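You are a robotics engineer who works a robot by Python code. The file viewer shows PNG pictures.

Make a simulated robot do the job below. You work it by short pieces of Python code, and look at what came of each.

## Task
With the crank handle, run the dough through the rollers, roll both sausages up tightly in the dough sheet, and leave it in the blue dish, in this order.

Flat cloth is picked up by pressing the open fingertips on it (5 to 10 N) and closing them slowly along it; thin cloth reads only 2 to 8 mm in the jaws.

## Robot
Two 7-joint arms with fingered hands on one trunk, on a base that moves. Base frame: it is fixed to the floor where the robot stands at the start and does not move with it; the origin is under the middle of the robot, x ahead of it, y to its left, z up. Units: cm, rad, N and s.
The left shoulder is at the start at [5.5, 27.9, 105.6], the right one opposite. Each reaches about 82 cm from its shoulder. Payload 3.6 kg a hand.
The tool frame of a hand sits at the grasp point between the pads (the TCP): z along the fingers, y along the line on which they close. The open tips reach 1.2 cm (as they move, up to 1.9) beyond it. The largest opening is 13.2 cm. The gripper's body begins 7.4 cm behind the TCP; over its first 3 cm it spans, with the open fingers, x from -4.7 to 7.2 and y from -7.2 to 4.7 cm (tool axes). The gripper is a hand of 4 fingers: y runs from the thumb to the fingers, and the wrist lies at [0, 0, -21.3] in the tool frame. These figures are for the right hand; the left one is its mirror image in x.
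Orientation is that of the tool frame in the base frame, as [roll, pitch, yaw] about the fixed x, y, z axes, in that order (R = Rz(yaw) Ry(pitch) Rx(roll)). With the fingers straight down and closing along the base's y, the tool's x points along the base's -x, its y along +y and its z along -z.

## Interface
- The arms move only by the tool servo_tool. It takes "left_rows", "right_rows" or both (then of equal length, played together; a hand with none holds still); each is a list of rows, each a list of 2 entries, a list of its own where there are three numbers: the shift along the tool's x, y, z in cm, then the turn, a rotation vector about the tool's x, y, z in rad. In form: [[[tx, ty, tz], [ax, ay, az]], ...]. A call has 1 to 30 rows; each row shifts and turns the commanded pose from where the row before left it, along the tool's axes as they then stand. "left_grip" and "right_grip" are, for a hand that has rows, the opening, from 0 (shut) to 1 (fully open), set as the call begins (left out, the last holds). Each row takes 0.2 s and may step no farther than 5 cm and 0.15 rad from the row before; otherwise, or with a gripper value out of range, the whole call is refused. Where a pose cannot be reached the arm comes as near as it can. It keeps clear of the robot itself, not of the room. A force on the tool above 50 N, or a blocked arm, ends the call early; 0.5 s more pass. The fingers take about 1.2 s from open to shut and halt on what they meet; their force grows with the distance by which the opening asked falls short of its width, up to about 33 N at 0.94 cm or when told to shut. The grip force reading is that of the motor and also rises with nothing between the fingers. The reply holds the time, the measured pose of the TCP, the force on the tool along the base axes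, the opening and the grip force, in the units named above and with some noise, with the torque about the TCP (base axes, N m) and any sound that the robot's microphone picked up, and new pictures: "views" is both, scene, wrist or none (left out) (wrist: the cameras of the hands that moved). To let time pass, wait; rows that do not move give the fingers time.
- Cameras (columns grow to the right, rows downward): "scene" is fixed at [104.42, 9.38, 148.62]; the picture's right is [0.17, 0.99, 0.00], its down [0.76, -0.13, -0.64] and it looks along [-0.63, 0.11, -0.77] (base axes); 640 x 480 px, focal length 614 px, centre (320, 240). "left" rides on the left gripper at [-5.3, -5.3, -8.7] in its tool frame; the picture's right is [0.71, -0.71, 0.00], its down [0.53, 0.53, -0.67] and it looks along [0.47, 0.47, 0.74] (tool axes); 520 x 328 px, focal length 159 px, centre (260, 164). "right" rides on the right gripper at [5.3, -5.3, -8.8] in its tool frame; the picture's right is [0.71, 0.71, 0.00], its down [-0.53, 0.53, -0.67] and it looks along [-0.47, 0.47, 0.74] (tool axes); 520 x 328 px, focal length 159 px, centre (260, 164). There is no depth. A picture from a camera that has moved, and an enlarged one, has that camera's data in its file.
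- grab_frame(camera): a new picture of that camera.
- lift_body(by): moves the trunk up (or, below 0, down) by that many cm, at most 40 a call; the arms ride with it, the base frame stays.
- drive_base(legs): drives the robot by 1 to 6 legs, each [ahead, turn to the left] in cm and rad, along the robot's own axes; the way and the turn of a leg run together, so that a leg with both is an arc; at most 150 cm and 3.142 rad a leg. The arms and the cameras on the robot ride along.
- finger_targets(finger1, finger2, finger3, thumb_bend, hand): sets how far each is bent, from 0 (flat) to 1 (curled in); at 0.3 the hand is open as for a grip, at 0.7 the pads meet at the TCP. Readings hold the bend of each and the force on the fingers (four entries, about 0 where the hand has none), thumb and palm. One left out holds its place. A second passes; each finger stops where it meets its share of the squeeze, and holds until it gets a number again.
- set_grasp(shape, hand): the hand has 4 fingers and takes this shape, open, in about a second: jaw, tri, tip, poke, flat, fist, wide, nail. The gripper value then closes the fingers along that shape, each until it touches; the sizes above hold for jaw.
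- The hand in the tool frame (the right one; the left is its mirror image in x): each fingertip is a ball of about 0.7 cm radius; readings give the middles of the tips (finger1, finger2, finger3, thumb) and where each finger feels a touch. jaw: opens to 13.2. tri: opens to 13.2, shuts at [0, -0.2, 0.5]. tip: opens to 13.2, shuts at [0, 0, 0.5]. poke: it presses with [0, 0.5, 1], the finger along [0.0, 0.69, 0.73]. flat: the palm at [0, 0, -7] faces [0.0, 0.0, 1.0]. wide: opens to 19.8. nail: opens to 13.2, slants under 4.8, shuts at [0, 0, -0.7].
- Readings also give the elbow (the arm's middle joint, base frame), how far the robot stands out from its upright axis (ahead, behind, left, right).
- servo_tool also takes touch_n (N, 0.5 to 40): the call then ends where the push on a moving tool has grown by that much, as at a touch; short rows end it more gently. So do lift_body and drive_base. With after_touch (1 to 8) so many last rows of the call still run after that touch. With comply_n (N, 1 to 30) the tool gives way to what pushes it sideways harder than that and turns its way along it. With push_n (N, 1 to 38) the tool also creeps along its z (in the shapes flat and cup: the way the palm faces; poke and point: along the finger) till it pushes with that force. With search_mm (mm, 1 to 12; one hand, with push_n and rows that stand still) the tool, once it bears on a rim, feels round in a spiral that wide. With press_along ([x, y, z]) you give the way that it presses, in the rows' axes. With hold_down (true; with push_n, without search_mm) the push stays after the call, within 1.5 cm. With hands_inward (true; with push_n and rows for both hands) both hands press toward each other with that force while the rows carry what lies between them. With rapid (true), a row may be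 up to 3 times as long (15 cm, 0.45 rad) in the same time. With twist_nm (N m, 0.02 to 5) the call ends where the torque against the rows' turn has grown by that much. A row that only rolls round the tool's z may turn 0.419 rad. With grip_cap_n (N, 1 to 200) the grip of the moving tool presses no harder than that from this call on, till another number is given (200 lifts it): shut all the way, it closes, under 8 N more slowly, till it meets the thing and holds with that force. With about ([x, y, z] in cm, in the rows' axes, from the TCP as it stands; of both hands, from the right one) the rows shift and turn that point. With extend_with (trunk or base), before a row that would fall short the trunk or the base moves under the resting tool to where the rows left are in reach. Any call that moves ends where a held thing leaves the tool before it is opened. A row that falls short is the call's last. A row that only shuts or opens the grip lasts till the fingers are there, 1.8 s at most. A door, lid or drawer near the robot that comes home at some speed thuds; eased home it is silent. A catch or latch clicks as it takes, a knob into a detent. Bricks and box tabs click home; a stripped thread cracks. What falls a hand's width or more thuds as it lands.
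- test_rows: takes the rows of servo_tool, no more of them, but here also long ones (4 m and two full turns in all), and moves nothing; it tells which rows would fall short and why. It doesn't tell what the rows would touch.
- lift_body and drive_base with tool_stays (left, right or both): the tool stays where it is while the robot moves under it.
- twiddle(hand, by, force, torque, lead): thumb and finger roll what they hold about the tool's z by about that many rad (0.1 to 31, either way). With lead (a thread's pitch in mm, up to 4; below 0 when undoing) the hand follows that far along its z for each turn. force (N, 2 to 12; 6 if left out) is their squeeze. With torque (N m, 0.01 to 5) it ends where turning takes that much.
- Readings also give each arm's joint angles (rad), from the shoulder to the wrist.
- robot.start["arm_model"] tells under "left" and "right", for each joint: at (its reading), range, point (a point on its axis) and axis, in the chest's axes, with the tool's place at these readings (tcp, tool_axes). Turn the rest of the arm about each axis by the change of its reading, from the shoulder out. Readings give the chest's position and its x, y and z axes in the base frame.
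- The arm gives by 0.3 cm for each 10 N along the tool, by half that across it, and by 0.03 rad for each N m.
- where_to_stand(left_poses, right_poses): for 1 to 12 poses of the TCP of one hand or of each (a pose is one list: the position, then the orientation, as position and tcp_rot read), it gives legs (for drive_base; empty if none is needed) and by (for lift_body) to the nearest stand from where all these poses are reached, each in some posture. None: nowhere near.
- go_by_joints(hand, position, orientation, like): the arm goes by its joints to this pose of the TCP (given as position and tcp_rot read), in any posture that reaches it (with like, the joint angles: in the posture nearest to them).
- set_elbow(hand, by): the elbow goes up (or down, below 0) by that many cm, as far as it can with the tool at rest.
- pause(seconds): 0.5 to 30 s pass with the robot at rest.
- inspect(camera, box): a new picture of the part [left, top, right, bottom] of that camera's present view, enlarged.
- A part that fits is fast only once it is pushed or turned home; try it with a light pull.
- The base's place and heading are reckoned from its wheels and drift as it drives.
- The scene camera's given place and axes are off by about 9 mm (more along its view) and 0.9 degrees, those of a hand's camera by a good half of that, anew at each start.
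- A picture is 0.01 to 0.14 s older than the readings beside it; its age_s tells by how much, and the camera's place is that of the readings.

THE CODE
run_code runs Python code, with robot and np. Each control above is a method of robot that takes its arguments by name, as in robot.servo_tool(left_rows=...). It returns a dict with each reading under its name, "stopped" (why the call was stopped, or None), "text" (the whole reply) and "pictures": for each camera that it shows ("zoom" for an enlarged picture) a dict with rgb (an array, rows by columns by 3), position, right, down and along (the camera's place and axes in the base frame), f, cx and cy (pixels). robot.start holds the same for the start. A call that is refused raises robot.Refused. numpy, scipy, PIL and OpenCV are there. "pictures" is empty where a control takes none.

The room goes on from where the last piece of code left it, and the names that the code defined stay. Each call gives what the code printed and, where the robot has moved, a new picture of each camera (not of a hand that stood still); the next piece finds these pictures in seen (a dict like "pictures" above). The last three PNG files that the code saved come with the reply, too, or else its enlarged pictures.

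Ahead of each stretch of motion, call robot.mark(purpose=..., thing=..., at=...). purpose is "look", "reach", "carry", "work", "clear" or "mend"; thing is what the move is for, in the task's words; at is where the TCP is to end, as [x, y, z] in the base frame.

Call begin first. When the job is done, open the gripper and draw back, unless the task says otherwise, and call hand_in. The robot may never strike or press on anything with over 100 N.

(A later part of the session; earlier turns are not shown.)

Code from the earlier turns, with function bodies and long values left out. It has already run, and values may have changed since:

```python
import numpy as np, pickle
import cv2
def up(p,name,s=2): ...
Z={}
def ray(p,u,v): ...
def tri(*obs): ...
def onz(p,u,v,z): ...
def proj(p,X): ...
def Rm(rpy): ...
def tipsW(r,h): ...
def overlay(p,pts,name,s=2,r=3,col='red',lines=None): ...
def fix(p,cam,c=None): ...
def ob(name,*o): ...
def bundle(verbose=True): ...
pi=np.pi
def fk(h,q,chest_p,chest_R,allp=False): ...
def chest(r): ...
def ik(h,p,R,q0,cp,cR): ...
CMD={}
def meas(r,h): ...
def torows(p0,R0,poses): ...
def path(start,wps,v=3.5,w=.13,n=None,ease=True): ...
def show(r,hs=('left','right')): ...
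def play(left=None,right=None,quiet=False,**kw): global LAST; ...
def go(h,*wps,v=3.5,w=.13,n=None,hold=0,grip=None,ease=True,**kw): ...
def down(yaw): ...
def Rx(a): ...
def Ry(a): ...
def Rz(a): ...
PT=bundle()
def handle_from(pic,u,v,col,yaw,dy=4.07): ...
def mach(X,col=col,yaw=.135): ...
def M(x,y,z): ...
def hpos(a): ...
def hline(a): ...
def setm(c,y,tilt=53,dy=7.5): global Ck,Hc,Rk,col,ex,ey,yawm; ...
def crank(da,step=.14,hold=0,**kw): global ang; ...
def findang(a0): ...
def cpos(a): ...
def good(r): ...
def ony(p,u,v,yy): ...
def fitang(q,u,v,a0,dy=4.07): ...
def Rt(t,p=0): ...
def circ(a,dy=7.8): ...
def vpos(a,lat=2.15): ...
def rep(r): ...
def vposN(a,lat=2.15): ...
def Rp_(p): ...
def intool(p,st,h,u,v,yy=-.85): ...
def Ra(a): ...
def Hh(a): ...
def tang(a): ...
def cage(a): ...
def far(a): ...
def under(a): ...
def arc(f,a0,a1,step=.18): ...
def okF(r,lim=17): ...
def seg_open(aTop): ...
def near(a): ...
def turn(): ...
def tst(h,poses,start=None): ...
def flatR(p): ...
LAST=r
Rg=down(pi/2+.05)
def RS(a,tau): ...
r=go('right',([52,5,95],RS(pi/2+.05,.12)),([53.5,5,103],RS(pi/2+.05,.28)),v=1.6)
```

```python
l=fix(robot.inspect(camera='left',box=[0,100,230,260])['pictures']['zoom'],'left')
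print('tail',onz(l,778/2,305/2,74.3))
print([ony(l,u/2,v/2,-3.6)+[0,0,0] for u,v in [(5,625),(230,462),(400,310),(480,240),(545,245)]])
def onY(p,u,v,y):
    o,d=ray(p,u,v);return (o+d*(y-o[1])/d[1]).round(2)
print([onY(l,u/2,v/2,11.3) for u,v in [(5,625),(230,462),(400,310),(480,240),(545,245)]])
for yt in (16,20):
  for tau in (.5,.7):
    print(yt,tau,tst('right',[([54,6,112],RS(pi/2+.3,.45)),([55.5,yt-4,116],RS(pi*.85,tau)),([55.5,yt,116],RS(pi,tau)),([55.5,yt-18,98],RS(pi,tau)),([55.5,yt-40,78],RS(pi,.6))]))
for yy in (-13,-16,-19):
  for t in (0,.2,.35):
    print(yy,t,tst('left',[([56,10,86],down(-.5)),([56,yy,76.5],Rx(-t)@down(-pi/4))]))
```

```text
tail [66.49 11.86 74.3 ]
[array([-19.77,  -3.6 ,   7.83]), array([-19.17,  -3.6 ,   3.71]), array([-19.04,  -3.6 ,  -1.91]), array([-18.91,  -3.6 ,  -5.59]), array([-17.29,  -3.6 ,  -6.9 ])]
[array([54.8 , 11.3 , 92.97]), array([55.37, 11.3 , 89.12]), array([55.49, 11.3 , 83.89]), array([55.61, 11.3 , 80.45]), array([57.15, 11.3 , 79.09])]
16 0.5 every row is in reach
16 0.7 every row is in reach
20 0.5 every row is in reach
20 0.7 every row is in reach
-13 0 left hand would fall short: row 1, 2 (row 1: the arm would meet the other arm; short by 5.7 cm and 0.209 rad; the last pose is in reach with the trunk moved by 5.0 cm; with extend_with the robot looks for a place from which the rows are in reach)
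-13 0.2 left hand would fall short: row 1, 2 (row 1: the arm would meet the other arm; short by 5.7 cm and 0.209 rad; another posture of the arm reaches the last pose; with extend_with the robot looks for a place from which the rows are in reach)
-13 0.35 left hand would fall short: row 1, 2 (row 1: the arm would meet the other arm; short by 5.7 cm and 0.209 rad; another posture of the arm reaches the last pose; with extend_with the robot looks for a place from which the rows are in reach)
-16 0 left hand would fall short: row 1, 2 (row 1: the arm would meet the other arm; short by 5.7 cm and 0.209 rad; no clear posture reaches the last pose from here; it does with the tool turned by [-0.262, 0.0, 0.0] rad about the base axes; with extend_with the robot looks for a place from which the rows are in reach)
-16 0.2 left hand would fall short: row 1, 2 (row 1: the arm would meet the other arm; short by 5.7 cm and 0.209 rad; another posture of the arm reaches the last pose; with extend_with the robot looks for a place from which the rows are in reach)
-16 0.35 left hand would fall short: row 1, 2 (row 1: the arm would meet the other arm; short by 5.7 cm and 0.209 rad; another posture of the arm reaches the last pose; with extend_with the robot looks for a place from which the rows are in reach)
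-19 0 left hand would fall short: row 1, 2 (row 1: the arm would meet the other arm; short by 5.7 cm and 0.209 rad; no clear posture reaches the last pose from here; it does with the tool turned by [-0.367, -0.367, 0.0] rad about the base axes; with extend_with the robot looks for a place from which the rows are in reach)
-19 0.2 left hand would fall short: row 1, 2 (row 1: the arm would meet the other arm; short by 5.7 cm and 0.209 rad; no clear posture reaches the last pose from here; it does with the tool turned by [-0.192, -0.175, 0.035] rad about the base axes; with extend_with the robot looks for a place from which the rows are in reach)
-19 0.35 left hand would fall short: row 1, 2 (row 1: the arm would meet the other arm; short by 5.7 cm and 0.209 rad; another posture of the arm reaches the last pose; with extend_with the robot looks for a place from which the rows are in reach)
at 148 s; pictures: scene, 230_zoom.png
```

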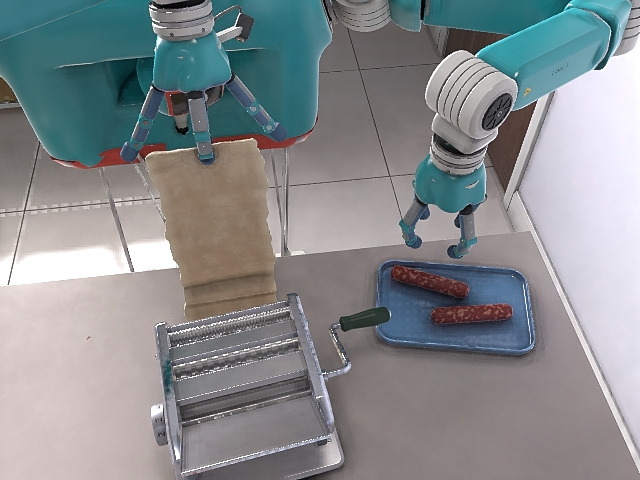

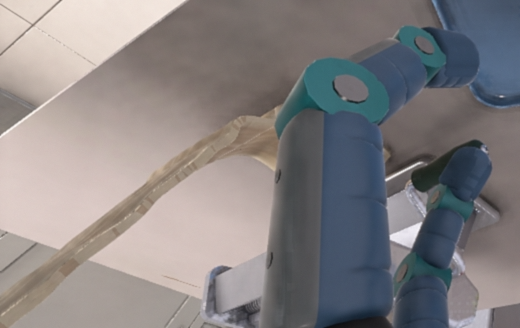

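```python
robot.mark(purpose='carry',thing='dough sheet',at=[55.2,19,114.5])
r=go('right',([54.3,5,112],RS(pi/2+.1,.45)),([54.6,9,114.8],RS(pi*.72,.5)),([55.2,19,114.8],RS(pi+.02,.55)),v=1.3,w=.09)
print(r['right_fingertips'],r['right_joint angles'])
up(robot.inspect(camera='scene',box=[200,0,520,340])['pictures']['zoom'],'b.png',1.8)
up(robot.grab_frame(camera='left')['pictures']['left'],'c.png',2)
```

```text
t 153.9 stopped: None
  right [55.33, 18.92, 114.7] [2.587, -0.003, -3.126] F [-1.2, -0.3, -2.6] T [-0.03, 0.03, 0.0] w 0.85 gf 10.0 ff [0.0, 0.0, 0.1, 0.0, 0.1, 0.1]
   | right joints allow a turn about the tool's z of: [2.967, -2.967]
[[8.27, -0.02, 0.18], [0.03, 1.79, 0.43], [-8.28, -0.01, 0.13], [0.09, 0.21, 0.33]] [2.056, 0.218, -0.817, 1.304, 1.796, -1.478, 0.082]
at 155 s; pictures: scene, right, b.png, c.png
```

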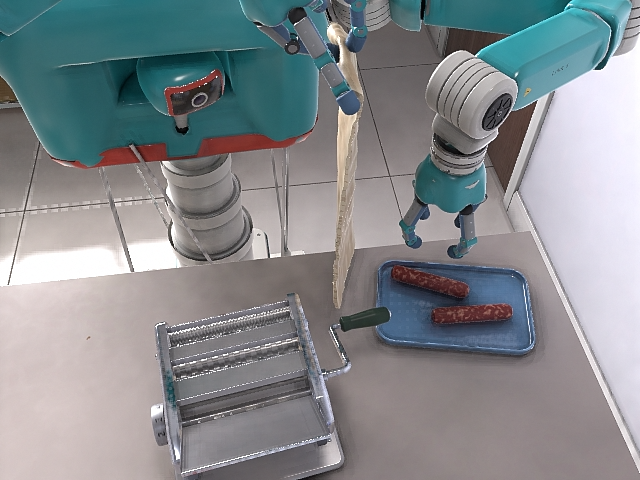

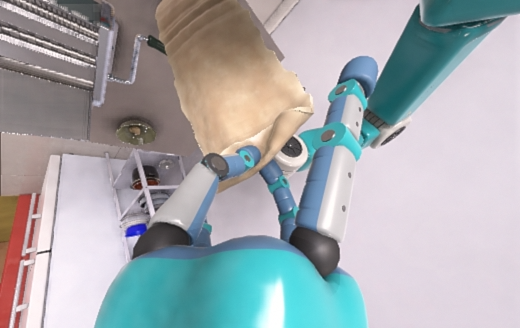

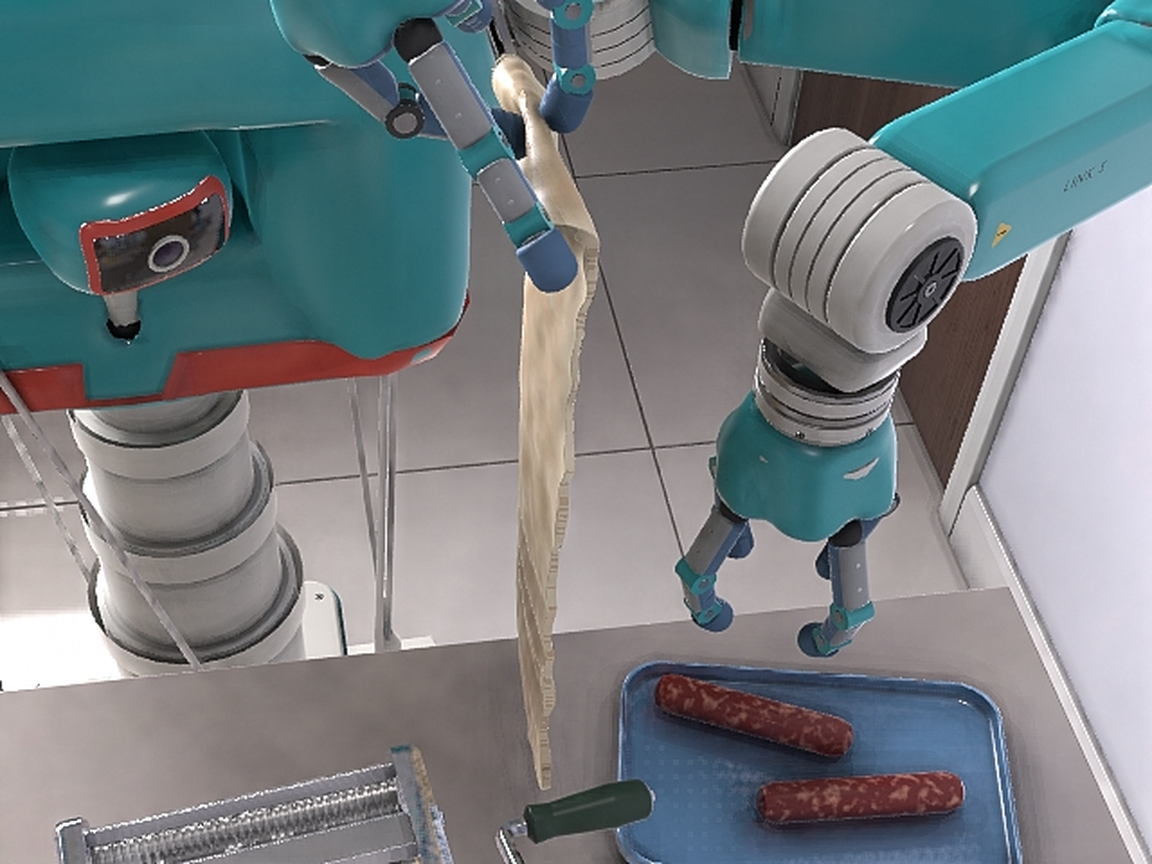

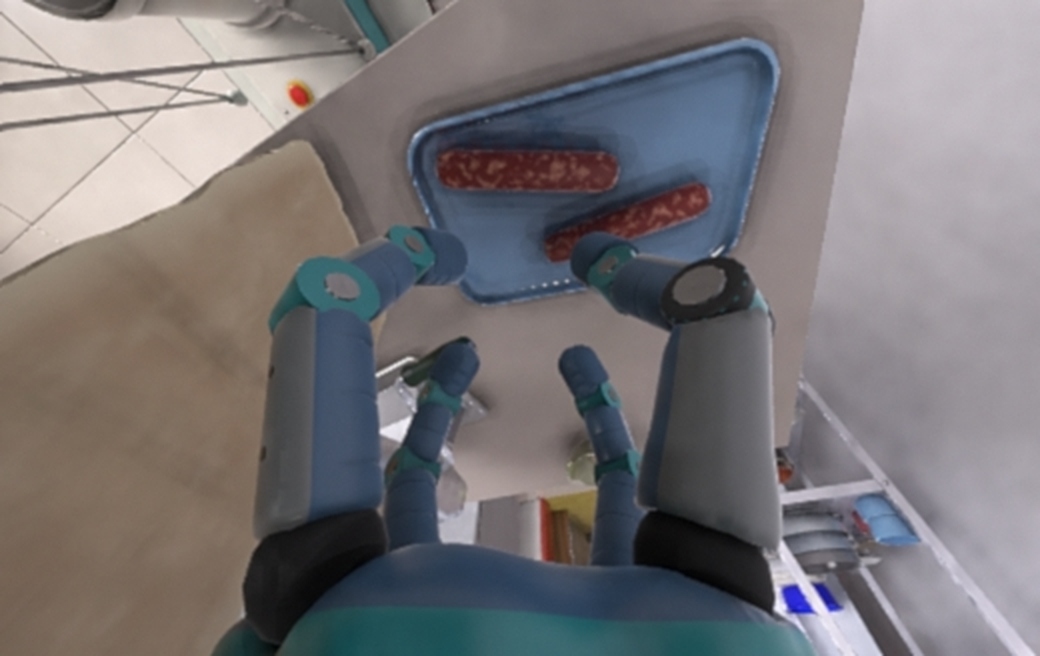

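```python
l=fix(robot.grab_frame(camera='left')['pictures']['left'],'left');s=fix(robot.inspect(camera='scene',box=[200,0,520,340])['pictures']['zoom'],'scene')
print([onY(l,u/2,v/2,y) for u,v in [(305,140),(355,232)] for y in (19.5,20.5)])
print(onz(s,543/1.8,788/1.8,75.5),onz(s,543/1.8,788/1.8,76.5),onz(s,543/1.8,788/1.8,77.5))
print(tri((s,598/1.8,245/1.8),(fix(seen['right'],'right'),312,95)))
```

```text
[array([49.5 , 19.5 , 71.34]), array([49.65, 20.5 , 72.94]), array([55.83, 19.5 , 74.39]), array([55.6, 20.5, 75.8])]
[60.28 20.65 75.5 ] [60.9 20.5 76.5] [61.52 20.35 77.5 ]
(array([ 50.55,  24.75, 107.45]), [2.3, 2.3])
at 158 s; pictures: 250_zoom.png
```

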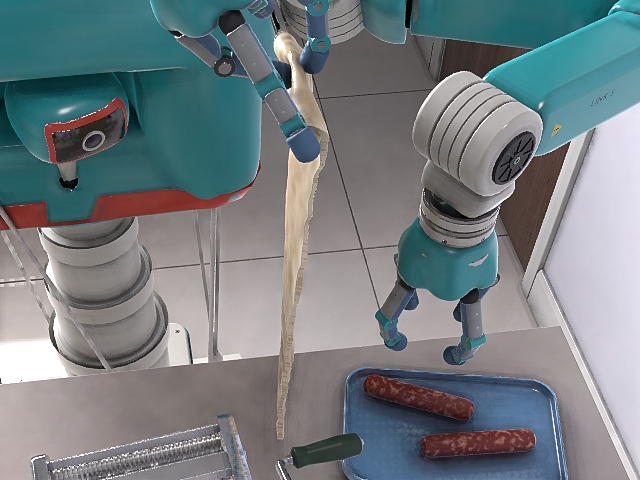

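```python
robot.mark(purpose='carry',thing='dough sheet',at=[56.2,-20.5,77.6])
Ra_=RS(pi+.02,.55);Rb_=RS(pi+.02,.78)
ps=path(CMD['right'],[([55.3,18.3,112.6],Ra_),([55.4,14.5,109],Ra_),([56.0,-14.5,81],Rb_),([56.2,-20.5,77.6],Rb_)],v=1.9)
print(len(ps),robot.test_rows(right_rows=torows(*CMD['right'],ps[:30]))['text'][:200])
r=play(right=ps)
print(tipsW(r,'right').round(2))
Z['s32']=robot.inspect(camera='scene',box=[0,190,400,390])['pictures']['zoom']
gr=[[[x,y,74.35] for x in (49,63)] for y in range(-20,25,5)]+[[[x,y,74.35] for y in (-20,20)] for x in (50,56,62)]
overlay(fix(Z['s32'],'scene'),[],'b.png',2.2,lines=gr)
up(robot.grab_frame(camera='left')['pictures']['left'],'c.png',2)
```

```text
31 every row is in reach
right fingertips at the last pose, as now bent (base frame): [[47.8, -20.0, 77.8], [56.1, -18.4, 78.8], [64.4, -19.7, 77.8], [56.1, -19.6, 77.8]]
t 164.9 stopped: None
  right [56.17, -20.65, 77.52] [2.362, 0.001, -3.125] F [0.5, 0.1, -1.4] T [-0.02, -0.01, -0.01] w 0.84 gf 9.8 ff [0.0, 0.0, 0.0, 0.1, 0.1, 0.0]
   | right joints allow a turn about the tool's z of: [4.014, -2.094]
[[ 47.9  -20.67  77.37]
 [ 56.11 -19.08  78.47]
 [ 64.45 -20.43  77.43]
 [ 56.07 -20.27  77.43]]
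at 165 s; pictures: scene, right, b.png, c.png
```

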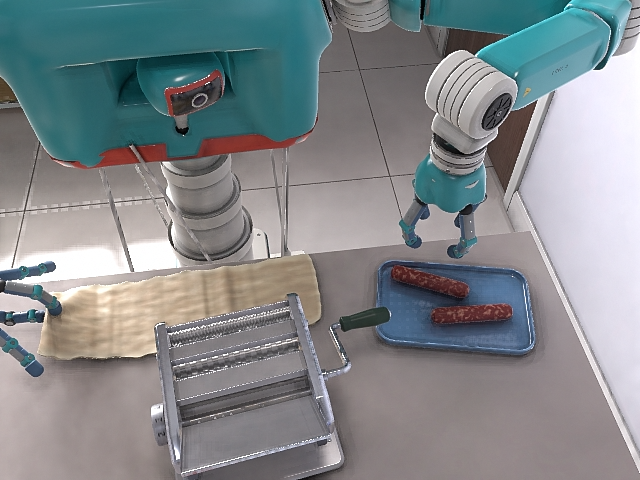

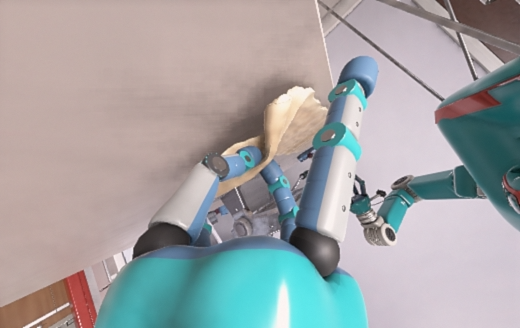

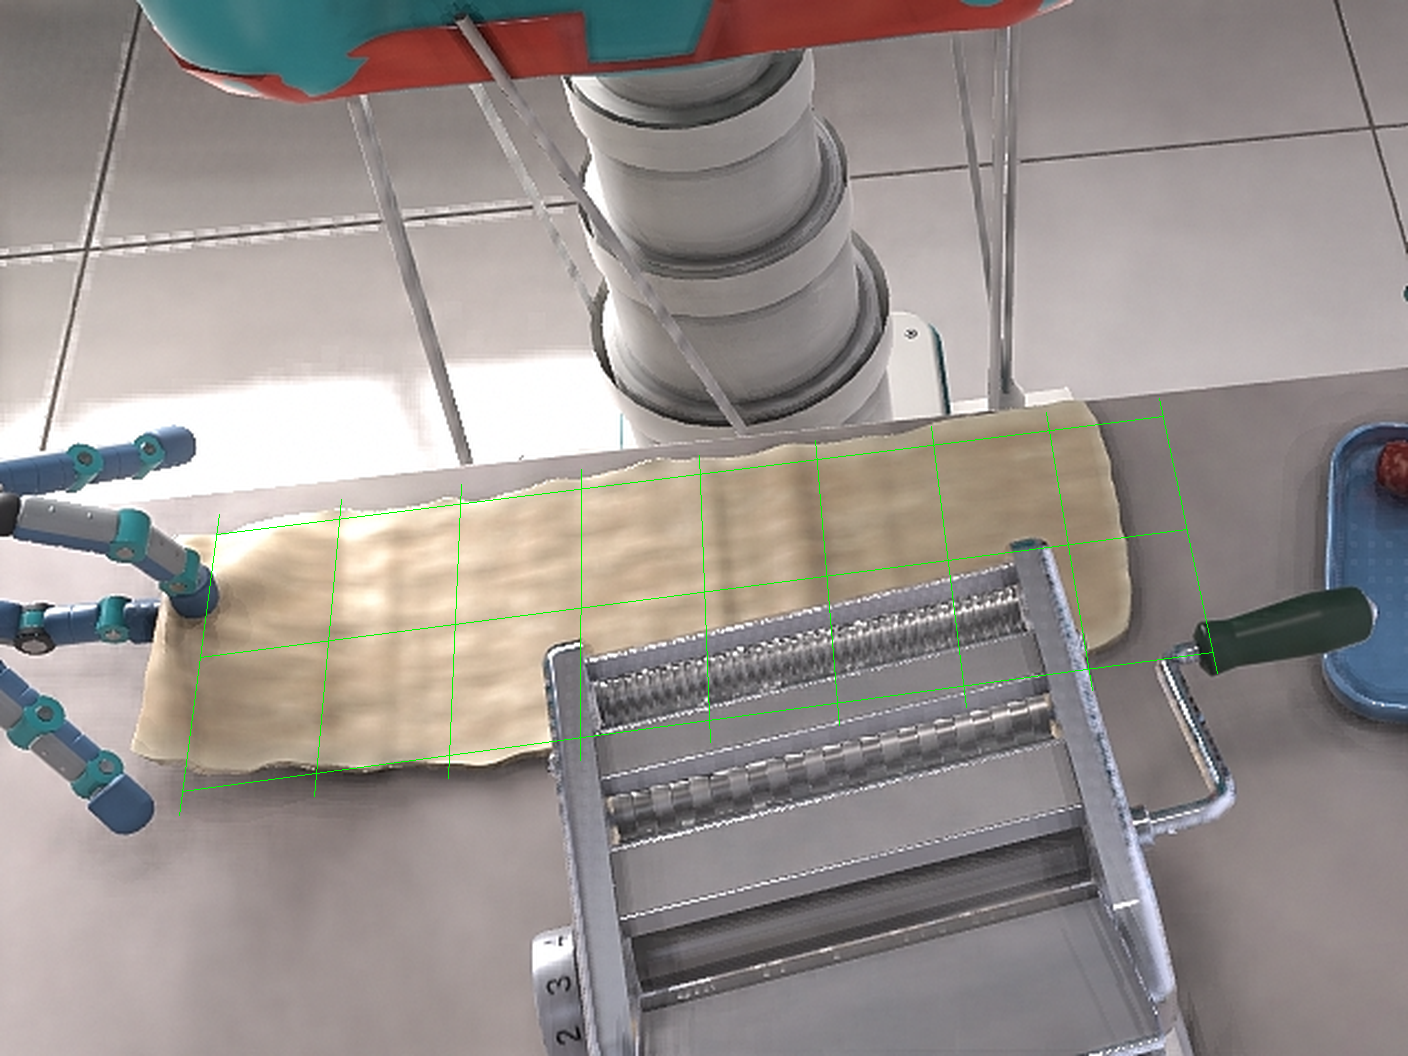

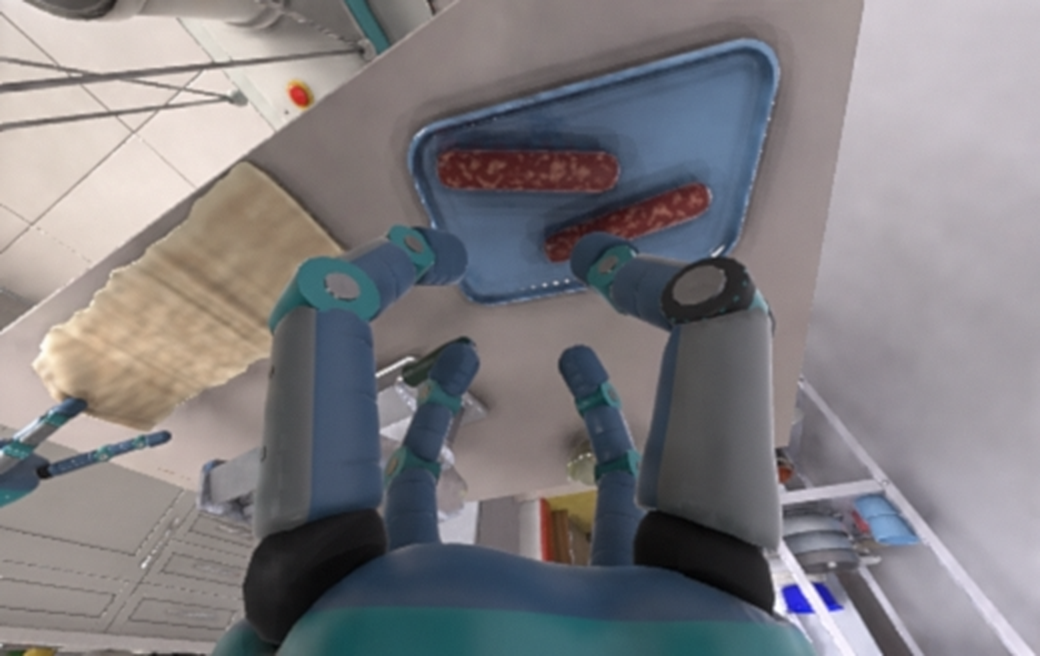

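```python
l=fix(robot.inspect(camera='left',box=[195,10,400,160])['pictures']['zoom'],'left')
s=fix(robot.inspect(camera='scene',box=[370,245,545,365])['pictures']['zoom'],'scene')
ends={}
def saus(p,s_):
    rgb=p['rgb'].astype(int);m=((rgb[...,0]-rgb[...,2])>18)&((rgb[...,0]-rgb[...,1])>22)
    m=cv2.morphologyEx(m.astype(np.uint8),cv2.MORPH_CLOSE,np.ones((7,7),np.uint8));n,lab,st,ce=cv2.connectedComponentsWithStats(m)
    out=[]
    for i in np.argsort(-st[1:,4])[:s_]+1:
        v,u=np.nonzero(lab==i);out.append((u,v))
    return out
for nm,p in(('scene',s),('left',l)):
    for u,v in saus(p,2):
        for zc in (75.6,):
            X=np.array([onz(p,a_+.5,b_+.5,zc) for a_,b_ in zip(u[::7],v[::7])])[:,:2]
            (cx,cy),(w,h),an=cv2.minAreaRect(X.astype(np.float32))
            if w<h: w,h,an=h,w,an+90
            print(nm,round(cx,2),round(cy,2),round(w,2),round(h,2),round(an%180,1))
overlay(l,[PT[k] for k in('A1','A2','B1','B2')],'a.png',2)
Rput=down(-pi/4+.03)
print(tst('left',[([57.4,33.4,76.3],down(np.radians(17))),([56,25,84],down(0)),([55.5,5,82],down(-.6)),([55.9,-10.5,76.5],Rput),([55.9,-12,76.5],Rput)]))
```

```text
scene 63.56 37.92 11.51 2.51 85.3
scene 57.24 33.47 11.46 2.61 62.3
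left 57.67 33.44 11.65 2.25 62.2
left 64.13 37.93 11.57 2.43 85.7
every row is in reach
at 165 s; pictures: scene, a.png
```

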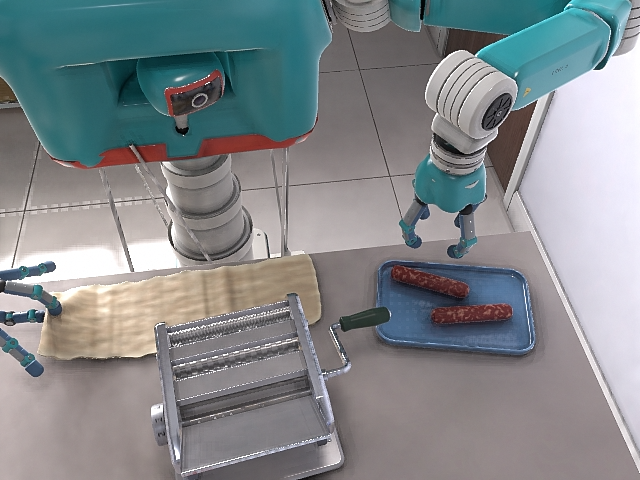

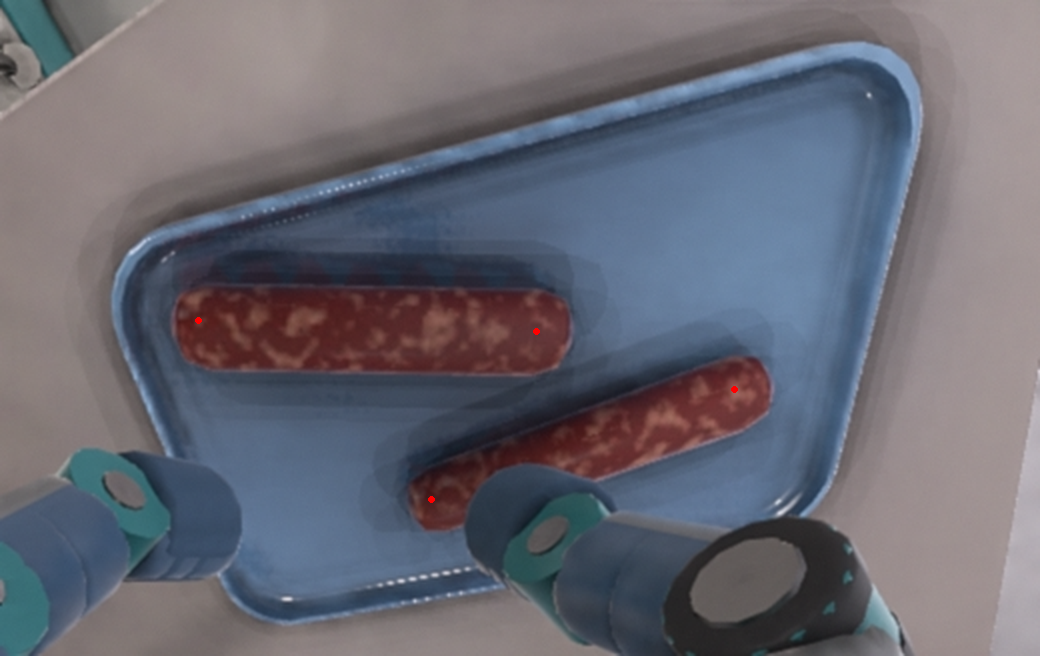

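```python
CMD['left']=meas(LAST,'left');RA=down(np.radians(62.3-45))
robot.mark(purpose='reach',thing='sausage',at=[57.5,33.45,76.2])
r=go('left',([57.5,33.45,81],RA),([57.5,33.45,76.65],RA),v=2.2,grip=.43)
print(tipsW(r,'left').round(2))
assert np.abs(r['left_contact_force']).max()<3
p=CMD['left'][0]
r=play(left=[(p,RA)]*3+[(p-[0,0,.2],RA),(p-[0,0,.4],RA)]+[(p-[0,0,.45],RA)]*2,left_grip=0,grip_cap_n=8)
print(tipsW(r,'left').round(2))
up(robot.inspect(camera='left',box=[130,60,390,230])['pictures']['zoom'],'a.png',2)
```

```text
t 166.9 stopped: None
  left [57.51, 33.4, 76.51] [-3.139, 0.001, 0.307] F [0.2, -0.1, -1.7] T [0.0, 0.01, 0.01] w 5.66 gf 0.0 ff [0.0, 0.0, 0.0, 0.0, 0.0, 0.0]
   | left joints allow a turn about the tool's z of: [2.793, -3.316]
[[54.09 32.42 76.03]
 [58.62 30.1  76.02]
 [60.75 34.44 75.95]
 [56.42 36.72 76.02]]
t 169.6 stopped: None
  left [57.49, 33.37, 76.48] [3.137, -0.003, 0.3] F [-1.2, 1.9, 8.2] T [0.03, 0.0, 0.03] w 3.12 gf 8.0 ff [6.7, 8.1, 7.0, 0.1, 9.7, 0.0]
   | left joints allow a turn about the tool's z of: [2.793, -3.316]
[[55.51 32.78 76.08]
 [58.14 31.31 75.92]
 [59.52 33.93 75.98]
 [56.89 35.37 75.98]]
at 170 s; pictures: scene, left, a.png
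```

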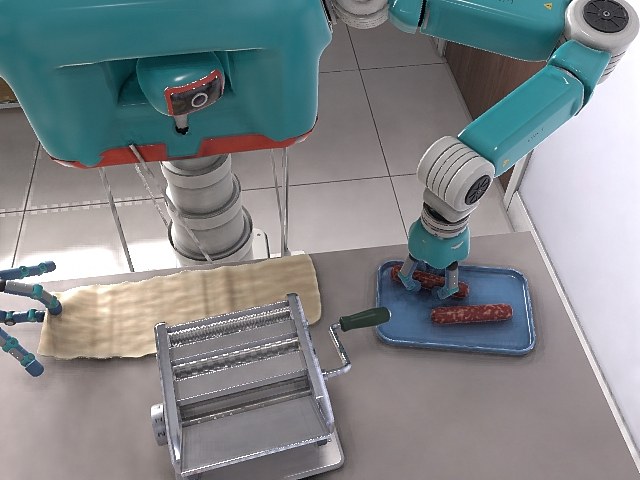

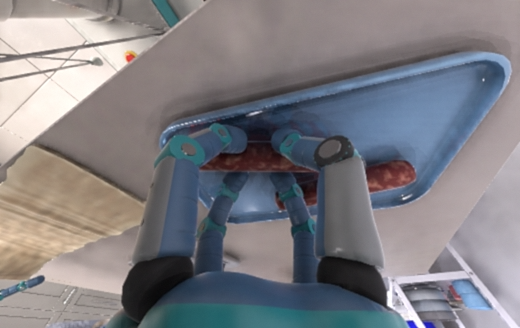

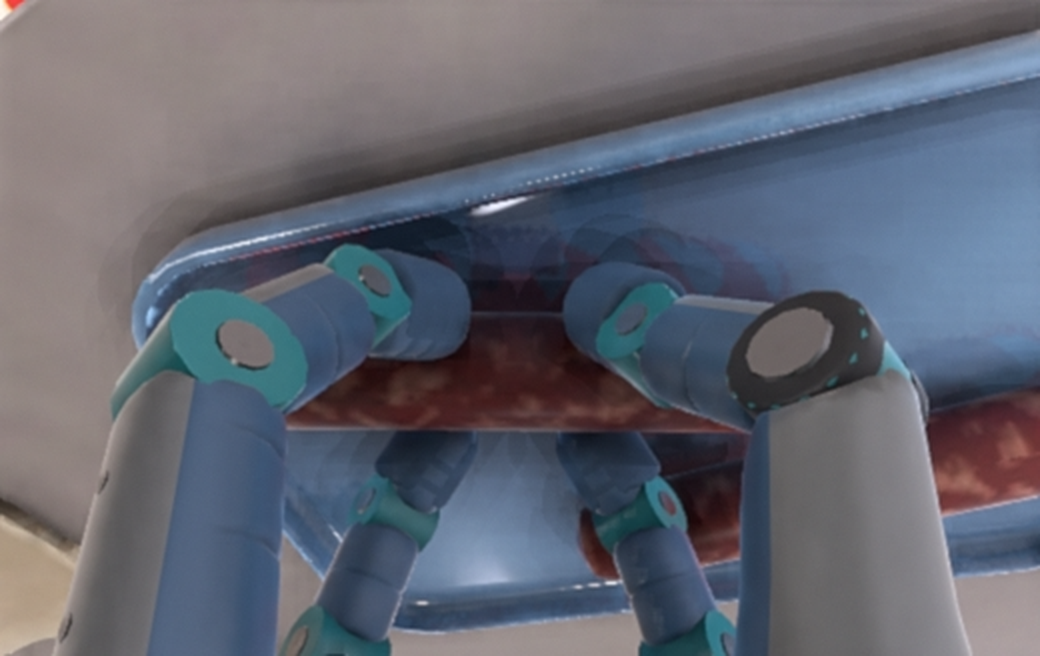

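```python
robot.mark(purpose='carry',thing='sausage',at=[55.9,-10.6,76.5])
r=go('left',([57.3,33.1,78.3],RA),v=1.,n=3)
print(np.array(r['left_fingertips']))
l=fix(robot.inspect(camera='left',box=[130,60,390,230])['pictures']['zoom'],'left')
P_,R_=meas(r,'left');d=np.array([np.cos(np.radians(62.3)),np.sin(np.radians(62.3)),0])
overlay(l,[],'a.png',2,lines=[[P_-[0,0,.78]-5.75*d,P_-[0,0,.78]+5.75*d]])
```

```text
t 170.5 stopped: None
  left [57.2, 33.06, 78.36] [3.136, 0.0, 0.301] F [-0.1, -0.3, -0.7] T [-0.04, 0.03, 0.01] w 3.11 gf 8.1 ff [6.1, 6.4, 6.2, 0.0, 6.7, 0.1]
   | left joints allow a turn about the tool's z of: [2.793, -3.142]
[[-2.07 -0.02  0.39]
 [ 0.01  2.16  0.57]
 [ 2.1   0.06  0.51]
 [ 0.02 -2.09  0.49]]
at 171 s; pictures: scene, left, a.png
```

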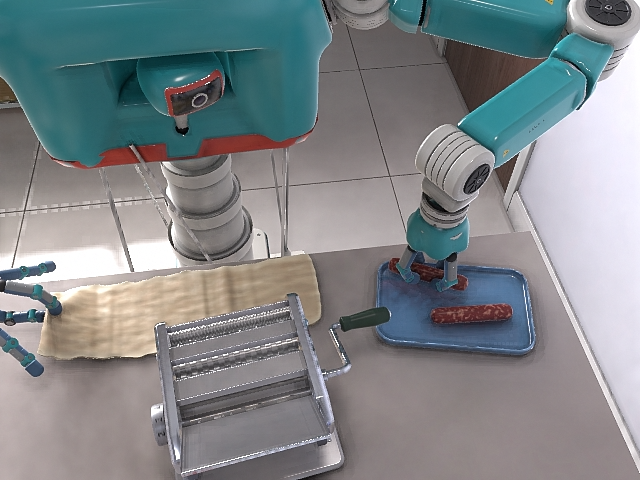

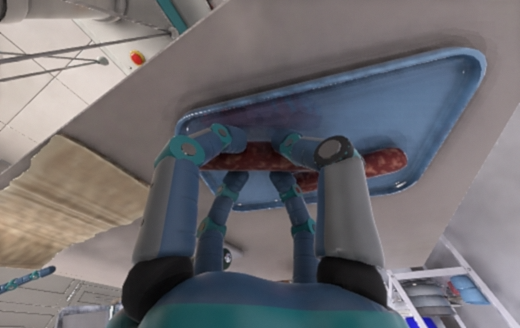

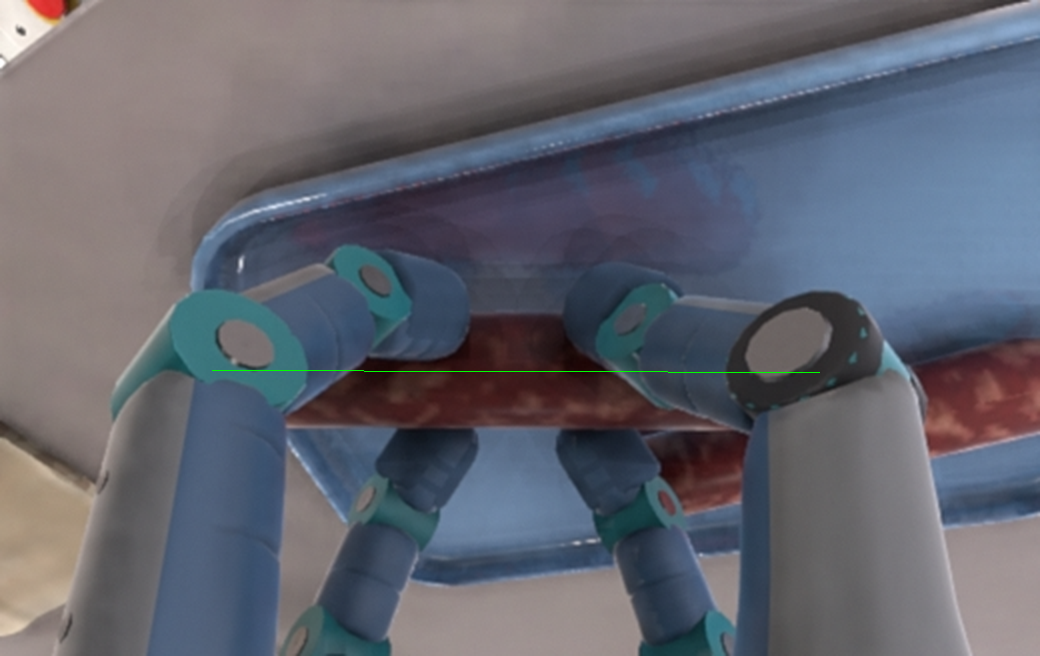

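```python
s=robot.grab_frame(camera='scene'); l=robot.grab_frame(camera='left'); r_=robot.grab_frame(camera='right')
print(s.keys())
print(LAST['text'])
```

```text
dict_keys(['stopped', 'text', 'taken', 'pictures'])
time_s: 170.5
left_position: [57.2, 33.06, 78.36]
left_tcp_rot: [3.136, 0.0, 0.301]
left_contact_force: [-0.1, -0.3, -0.7]
left_torque: [-0.04, 0.03, 0.01]
left_grip_width: 3.11
left_grip_force: 8.1
left_shape: jaw
left_bend: [0.61, 0.61, 0.61, 0.61]
left_finger forces: [6.1, 6.4, 6.2, 0.0, 6.7, 0.1]
left_fingertips: [[-2.07, -0.02, 0.39], [0.01, 2.16, 0.57], [2.1, 0.06, 0.51], [0.02, -2.09, 0.49]]
left_touch: [[-1.82, 0.24, 0.64], [-0.3, 1.78, 0.58], [1.76, -0.29, 0.71], [0.31, -1.8, 0.65]]
left_joint angles: [0.859, 1.405, -0.92, 2.271, 1.419, -1.452, -0.218]
left_elbow: [40.43, 56.76, 103.47]
right_position: [56.15, -20.62, 77.55]
right_tcp_rot: [2.362, -0.001, -3.128]
right_contact_force: [-0.8, 0.2, -1.3]
right_torque: [-0.02, 0.06, 0.0]
right_grip_width: 0.84
right_grip_force: 10.1
right_shape: tip
right_bend: [0.19, 0.64, 0.19, 0.7]
right_finger forces: [0.1, 0.1, 0.0, 0.1, 0.0, 0.0]
right_fingertips: [[8.27, -0.02, 0.18], [0.03, 1.79, 0.43], [-8.28, -0.01, 0.13], [0.09, 0.21, 0.33]]
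right_joint angles: [0.536, 1.335, -0.773, 2.197, 1.822, -0.846, -0.916]
right_elbow: [37.6, -56.99, 98.32]
left joints allow a turn about the tool's z of: [2.793, -3.142]
trunk travel left (down, up): [-32.4, 35.2]
robot x, y, heading: [22.26, -0.13, 0.005]
stands out: [43.0, 25.9, 62.9, 63.9]
chest position: [23.87, 0.01, 104.77]
chest axes: [[0.9969, 0.0031, -0.0792], [-0.0031, 1.0, 0.0001], [0.0792, 0.0002, 0.9969]]
at 171 s; pictures: none, as the robot has not moved
```

```python
S=fix(s['pictures']['scene'],'scene');L=fix(l['pictures']['left'],'left');Rp=fix(r_['pictures']['right'],'right')
up(S,'a.png',2);up(L,'b.png',2);up(Rp,'c.png',2)
```

```text
at 171 s; pictures: a.png, b.png, c.png
```

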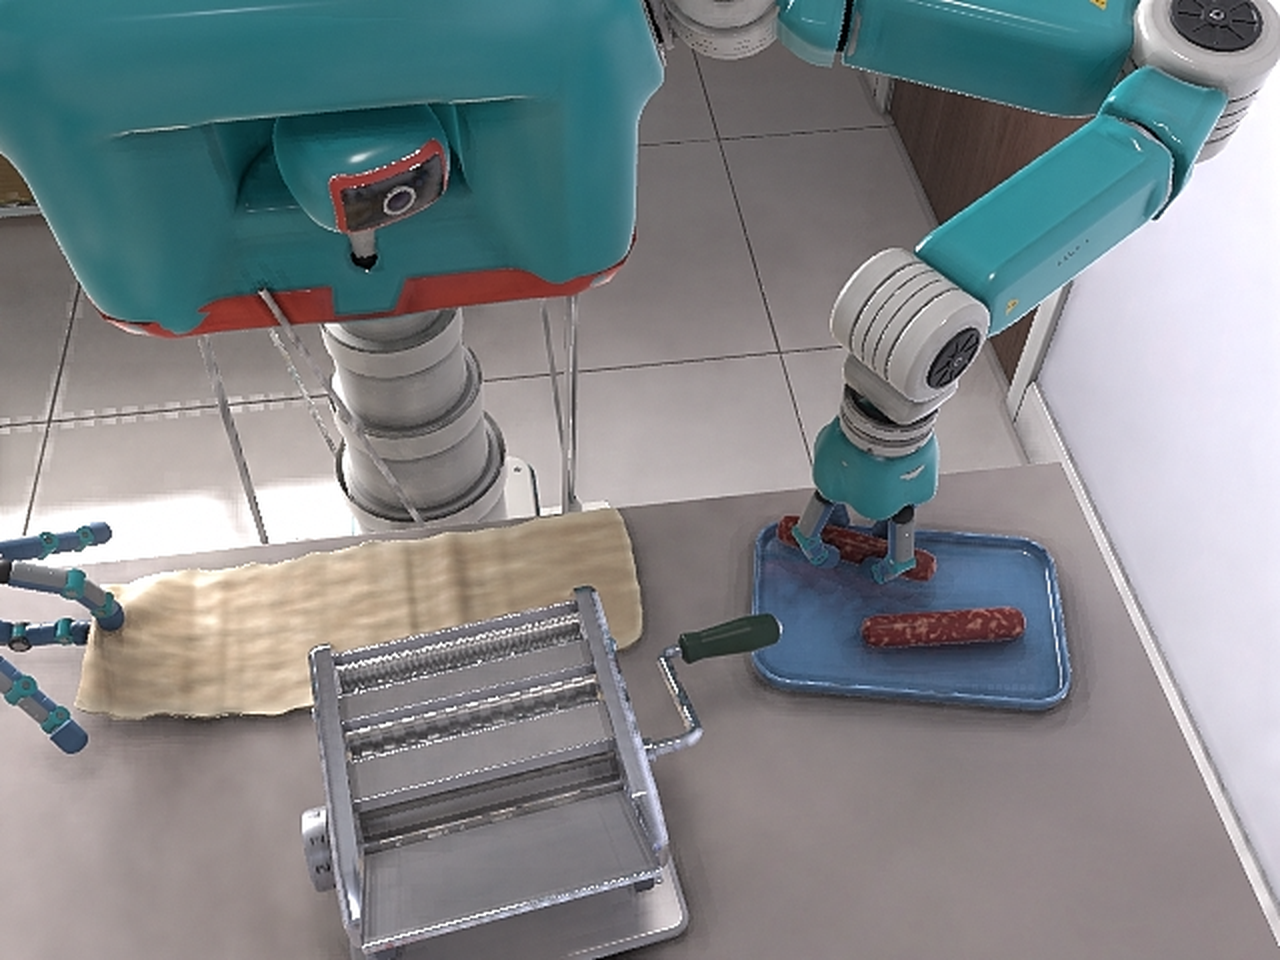

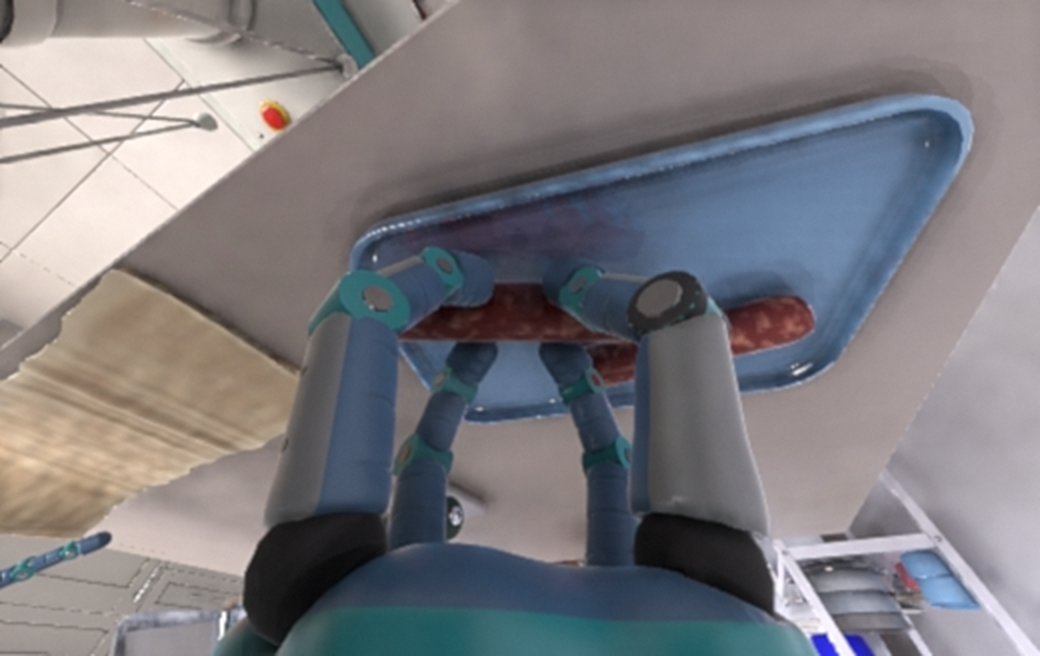

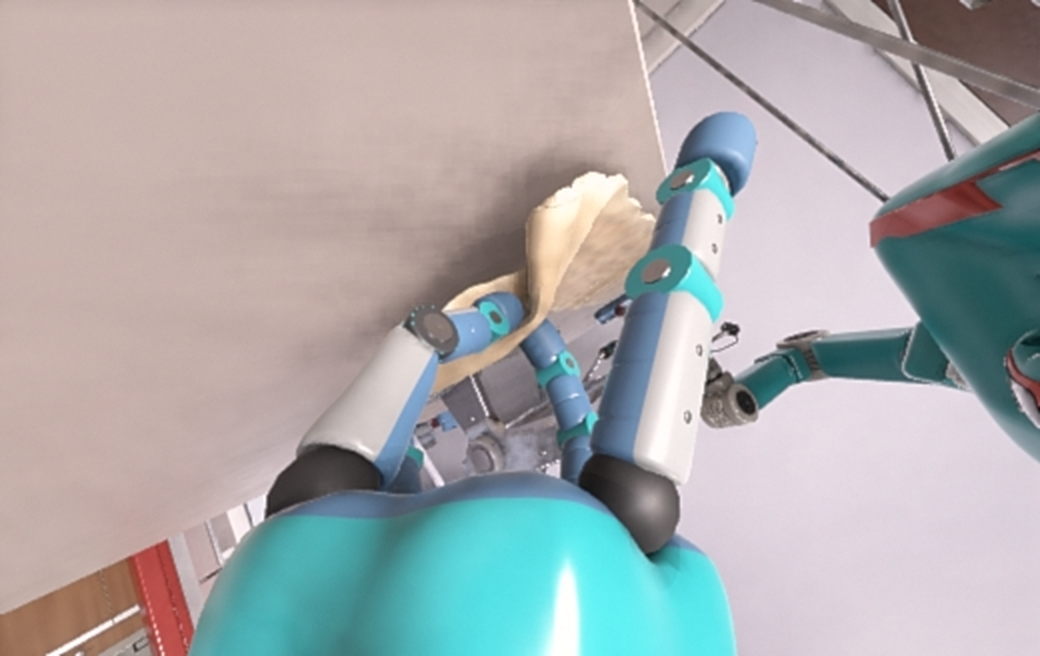

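```python
Rput=down(-pi/4+.03)
for th in (0,-.12,-.18,-.25):
    Rt=Rx(th)@Rput
    print(th,tst('left',[((56,25,82),down(-.1)),((55.5,5,81),Rput),((55.9,-11,79),Rt),((55.9,-14.2,76.4),Rt)]))
overlay(S,[(55.9,-14.2,74.35),(55.9,-10.6,74.35)],'a.png',2,lines=[[(50.15,-14.4,74.35),(61.65,-14.0,74.35)],[(50.15,-10.8,74.35),(61.65,-10.4,74.35)]])
```

```text
0 every row is in reach
-0.12 every row is in reach
-0.18 every row is in reach
-0.25 every row is in reach
at 171 s; pictures: scene, a.png
```

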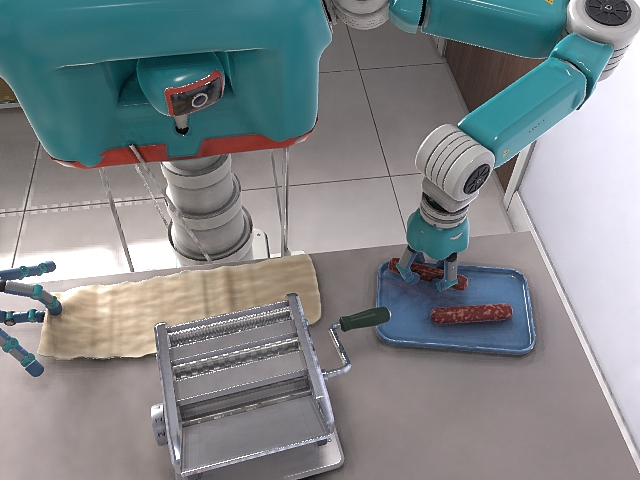

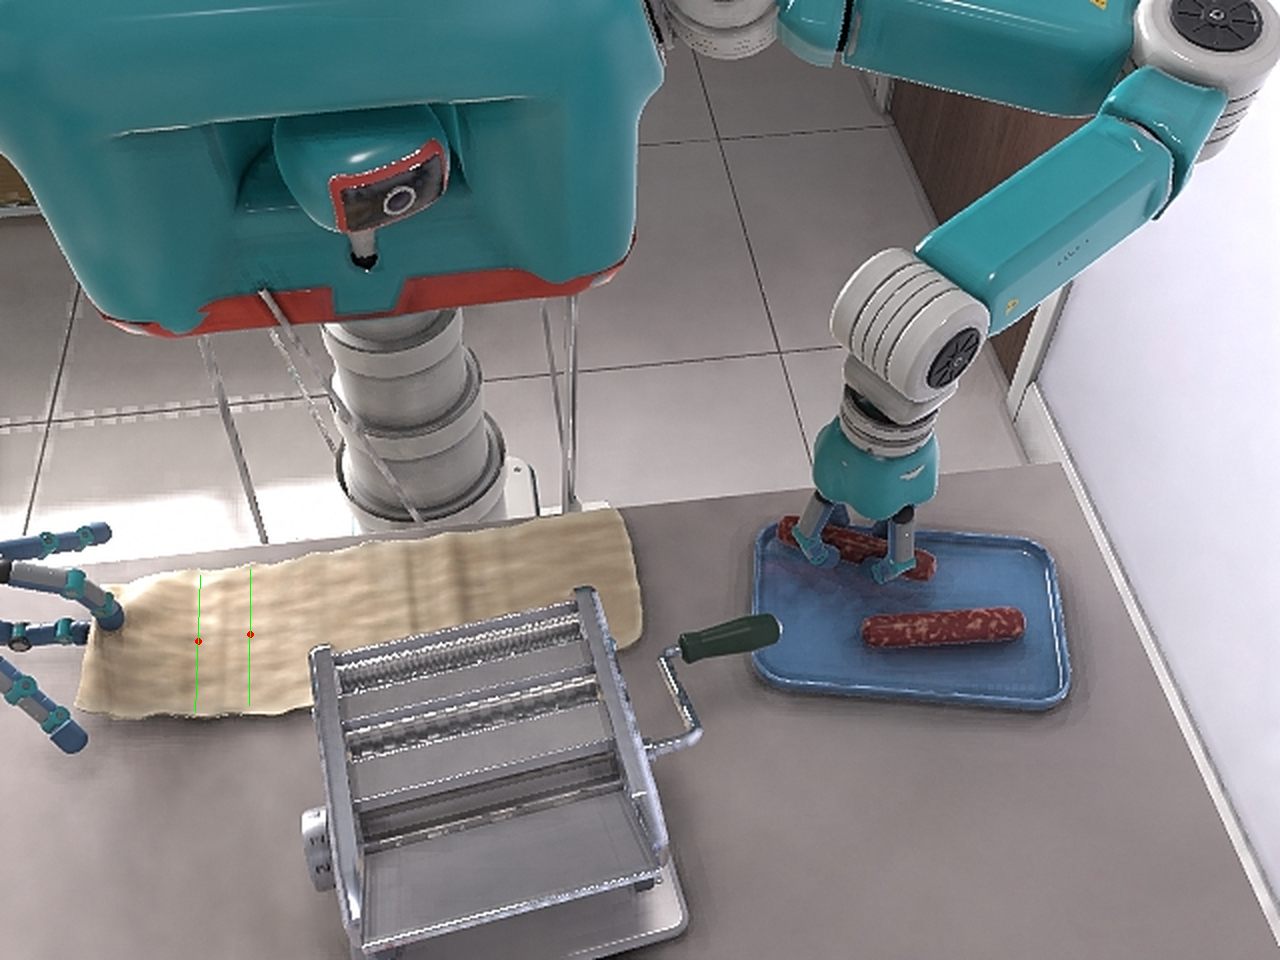

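```python
robot.mark(purpose='carry',thing='sausage',at=[56.1,-14.0,76.4])
Rt=Rx(-.12)@Rput
r=go('left',((56.3,26,81),down(0.0)),((55.5,10,81),down(-.65)),((55.8,-6,80.5),Rx(-.06)@Rput),((56.1,-13.7,77.6),Rt),v=3.2,w=.11,views='both')
P=r['pictures'];S=fix(P['scene'],'scene');L=fix(P['left'],'left')
up(S,'a.png',2);up(L,'b.png',2)
```

```text
t 174.6 stopped: None
  left [56.24, -13.86, 77.64] [3.056, -0.087, -0.751] F [-0.2, -0.2, -0.7] T [-0.02, -0.01, 0.01] w 3.11 gf 7.4 ff [6.7, 6.8, 7.0, 0.0, 7.2, 0.0]
   | left joints allow a turn about the tool's z of: [2.269, -2.793]
at 175 s; pictures: scene, left, a.png, b.png
```

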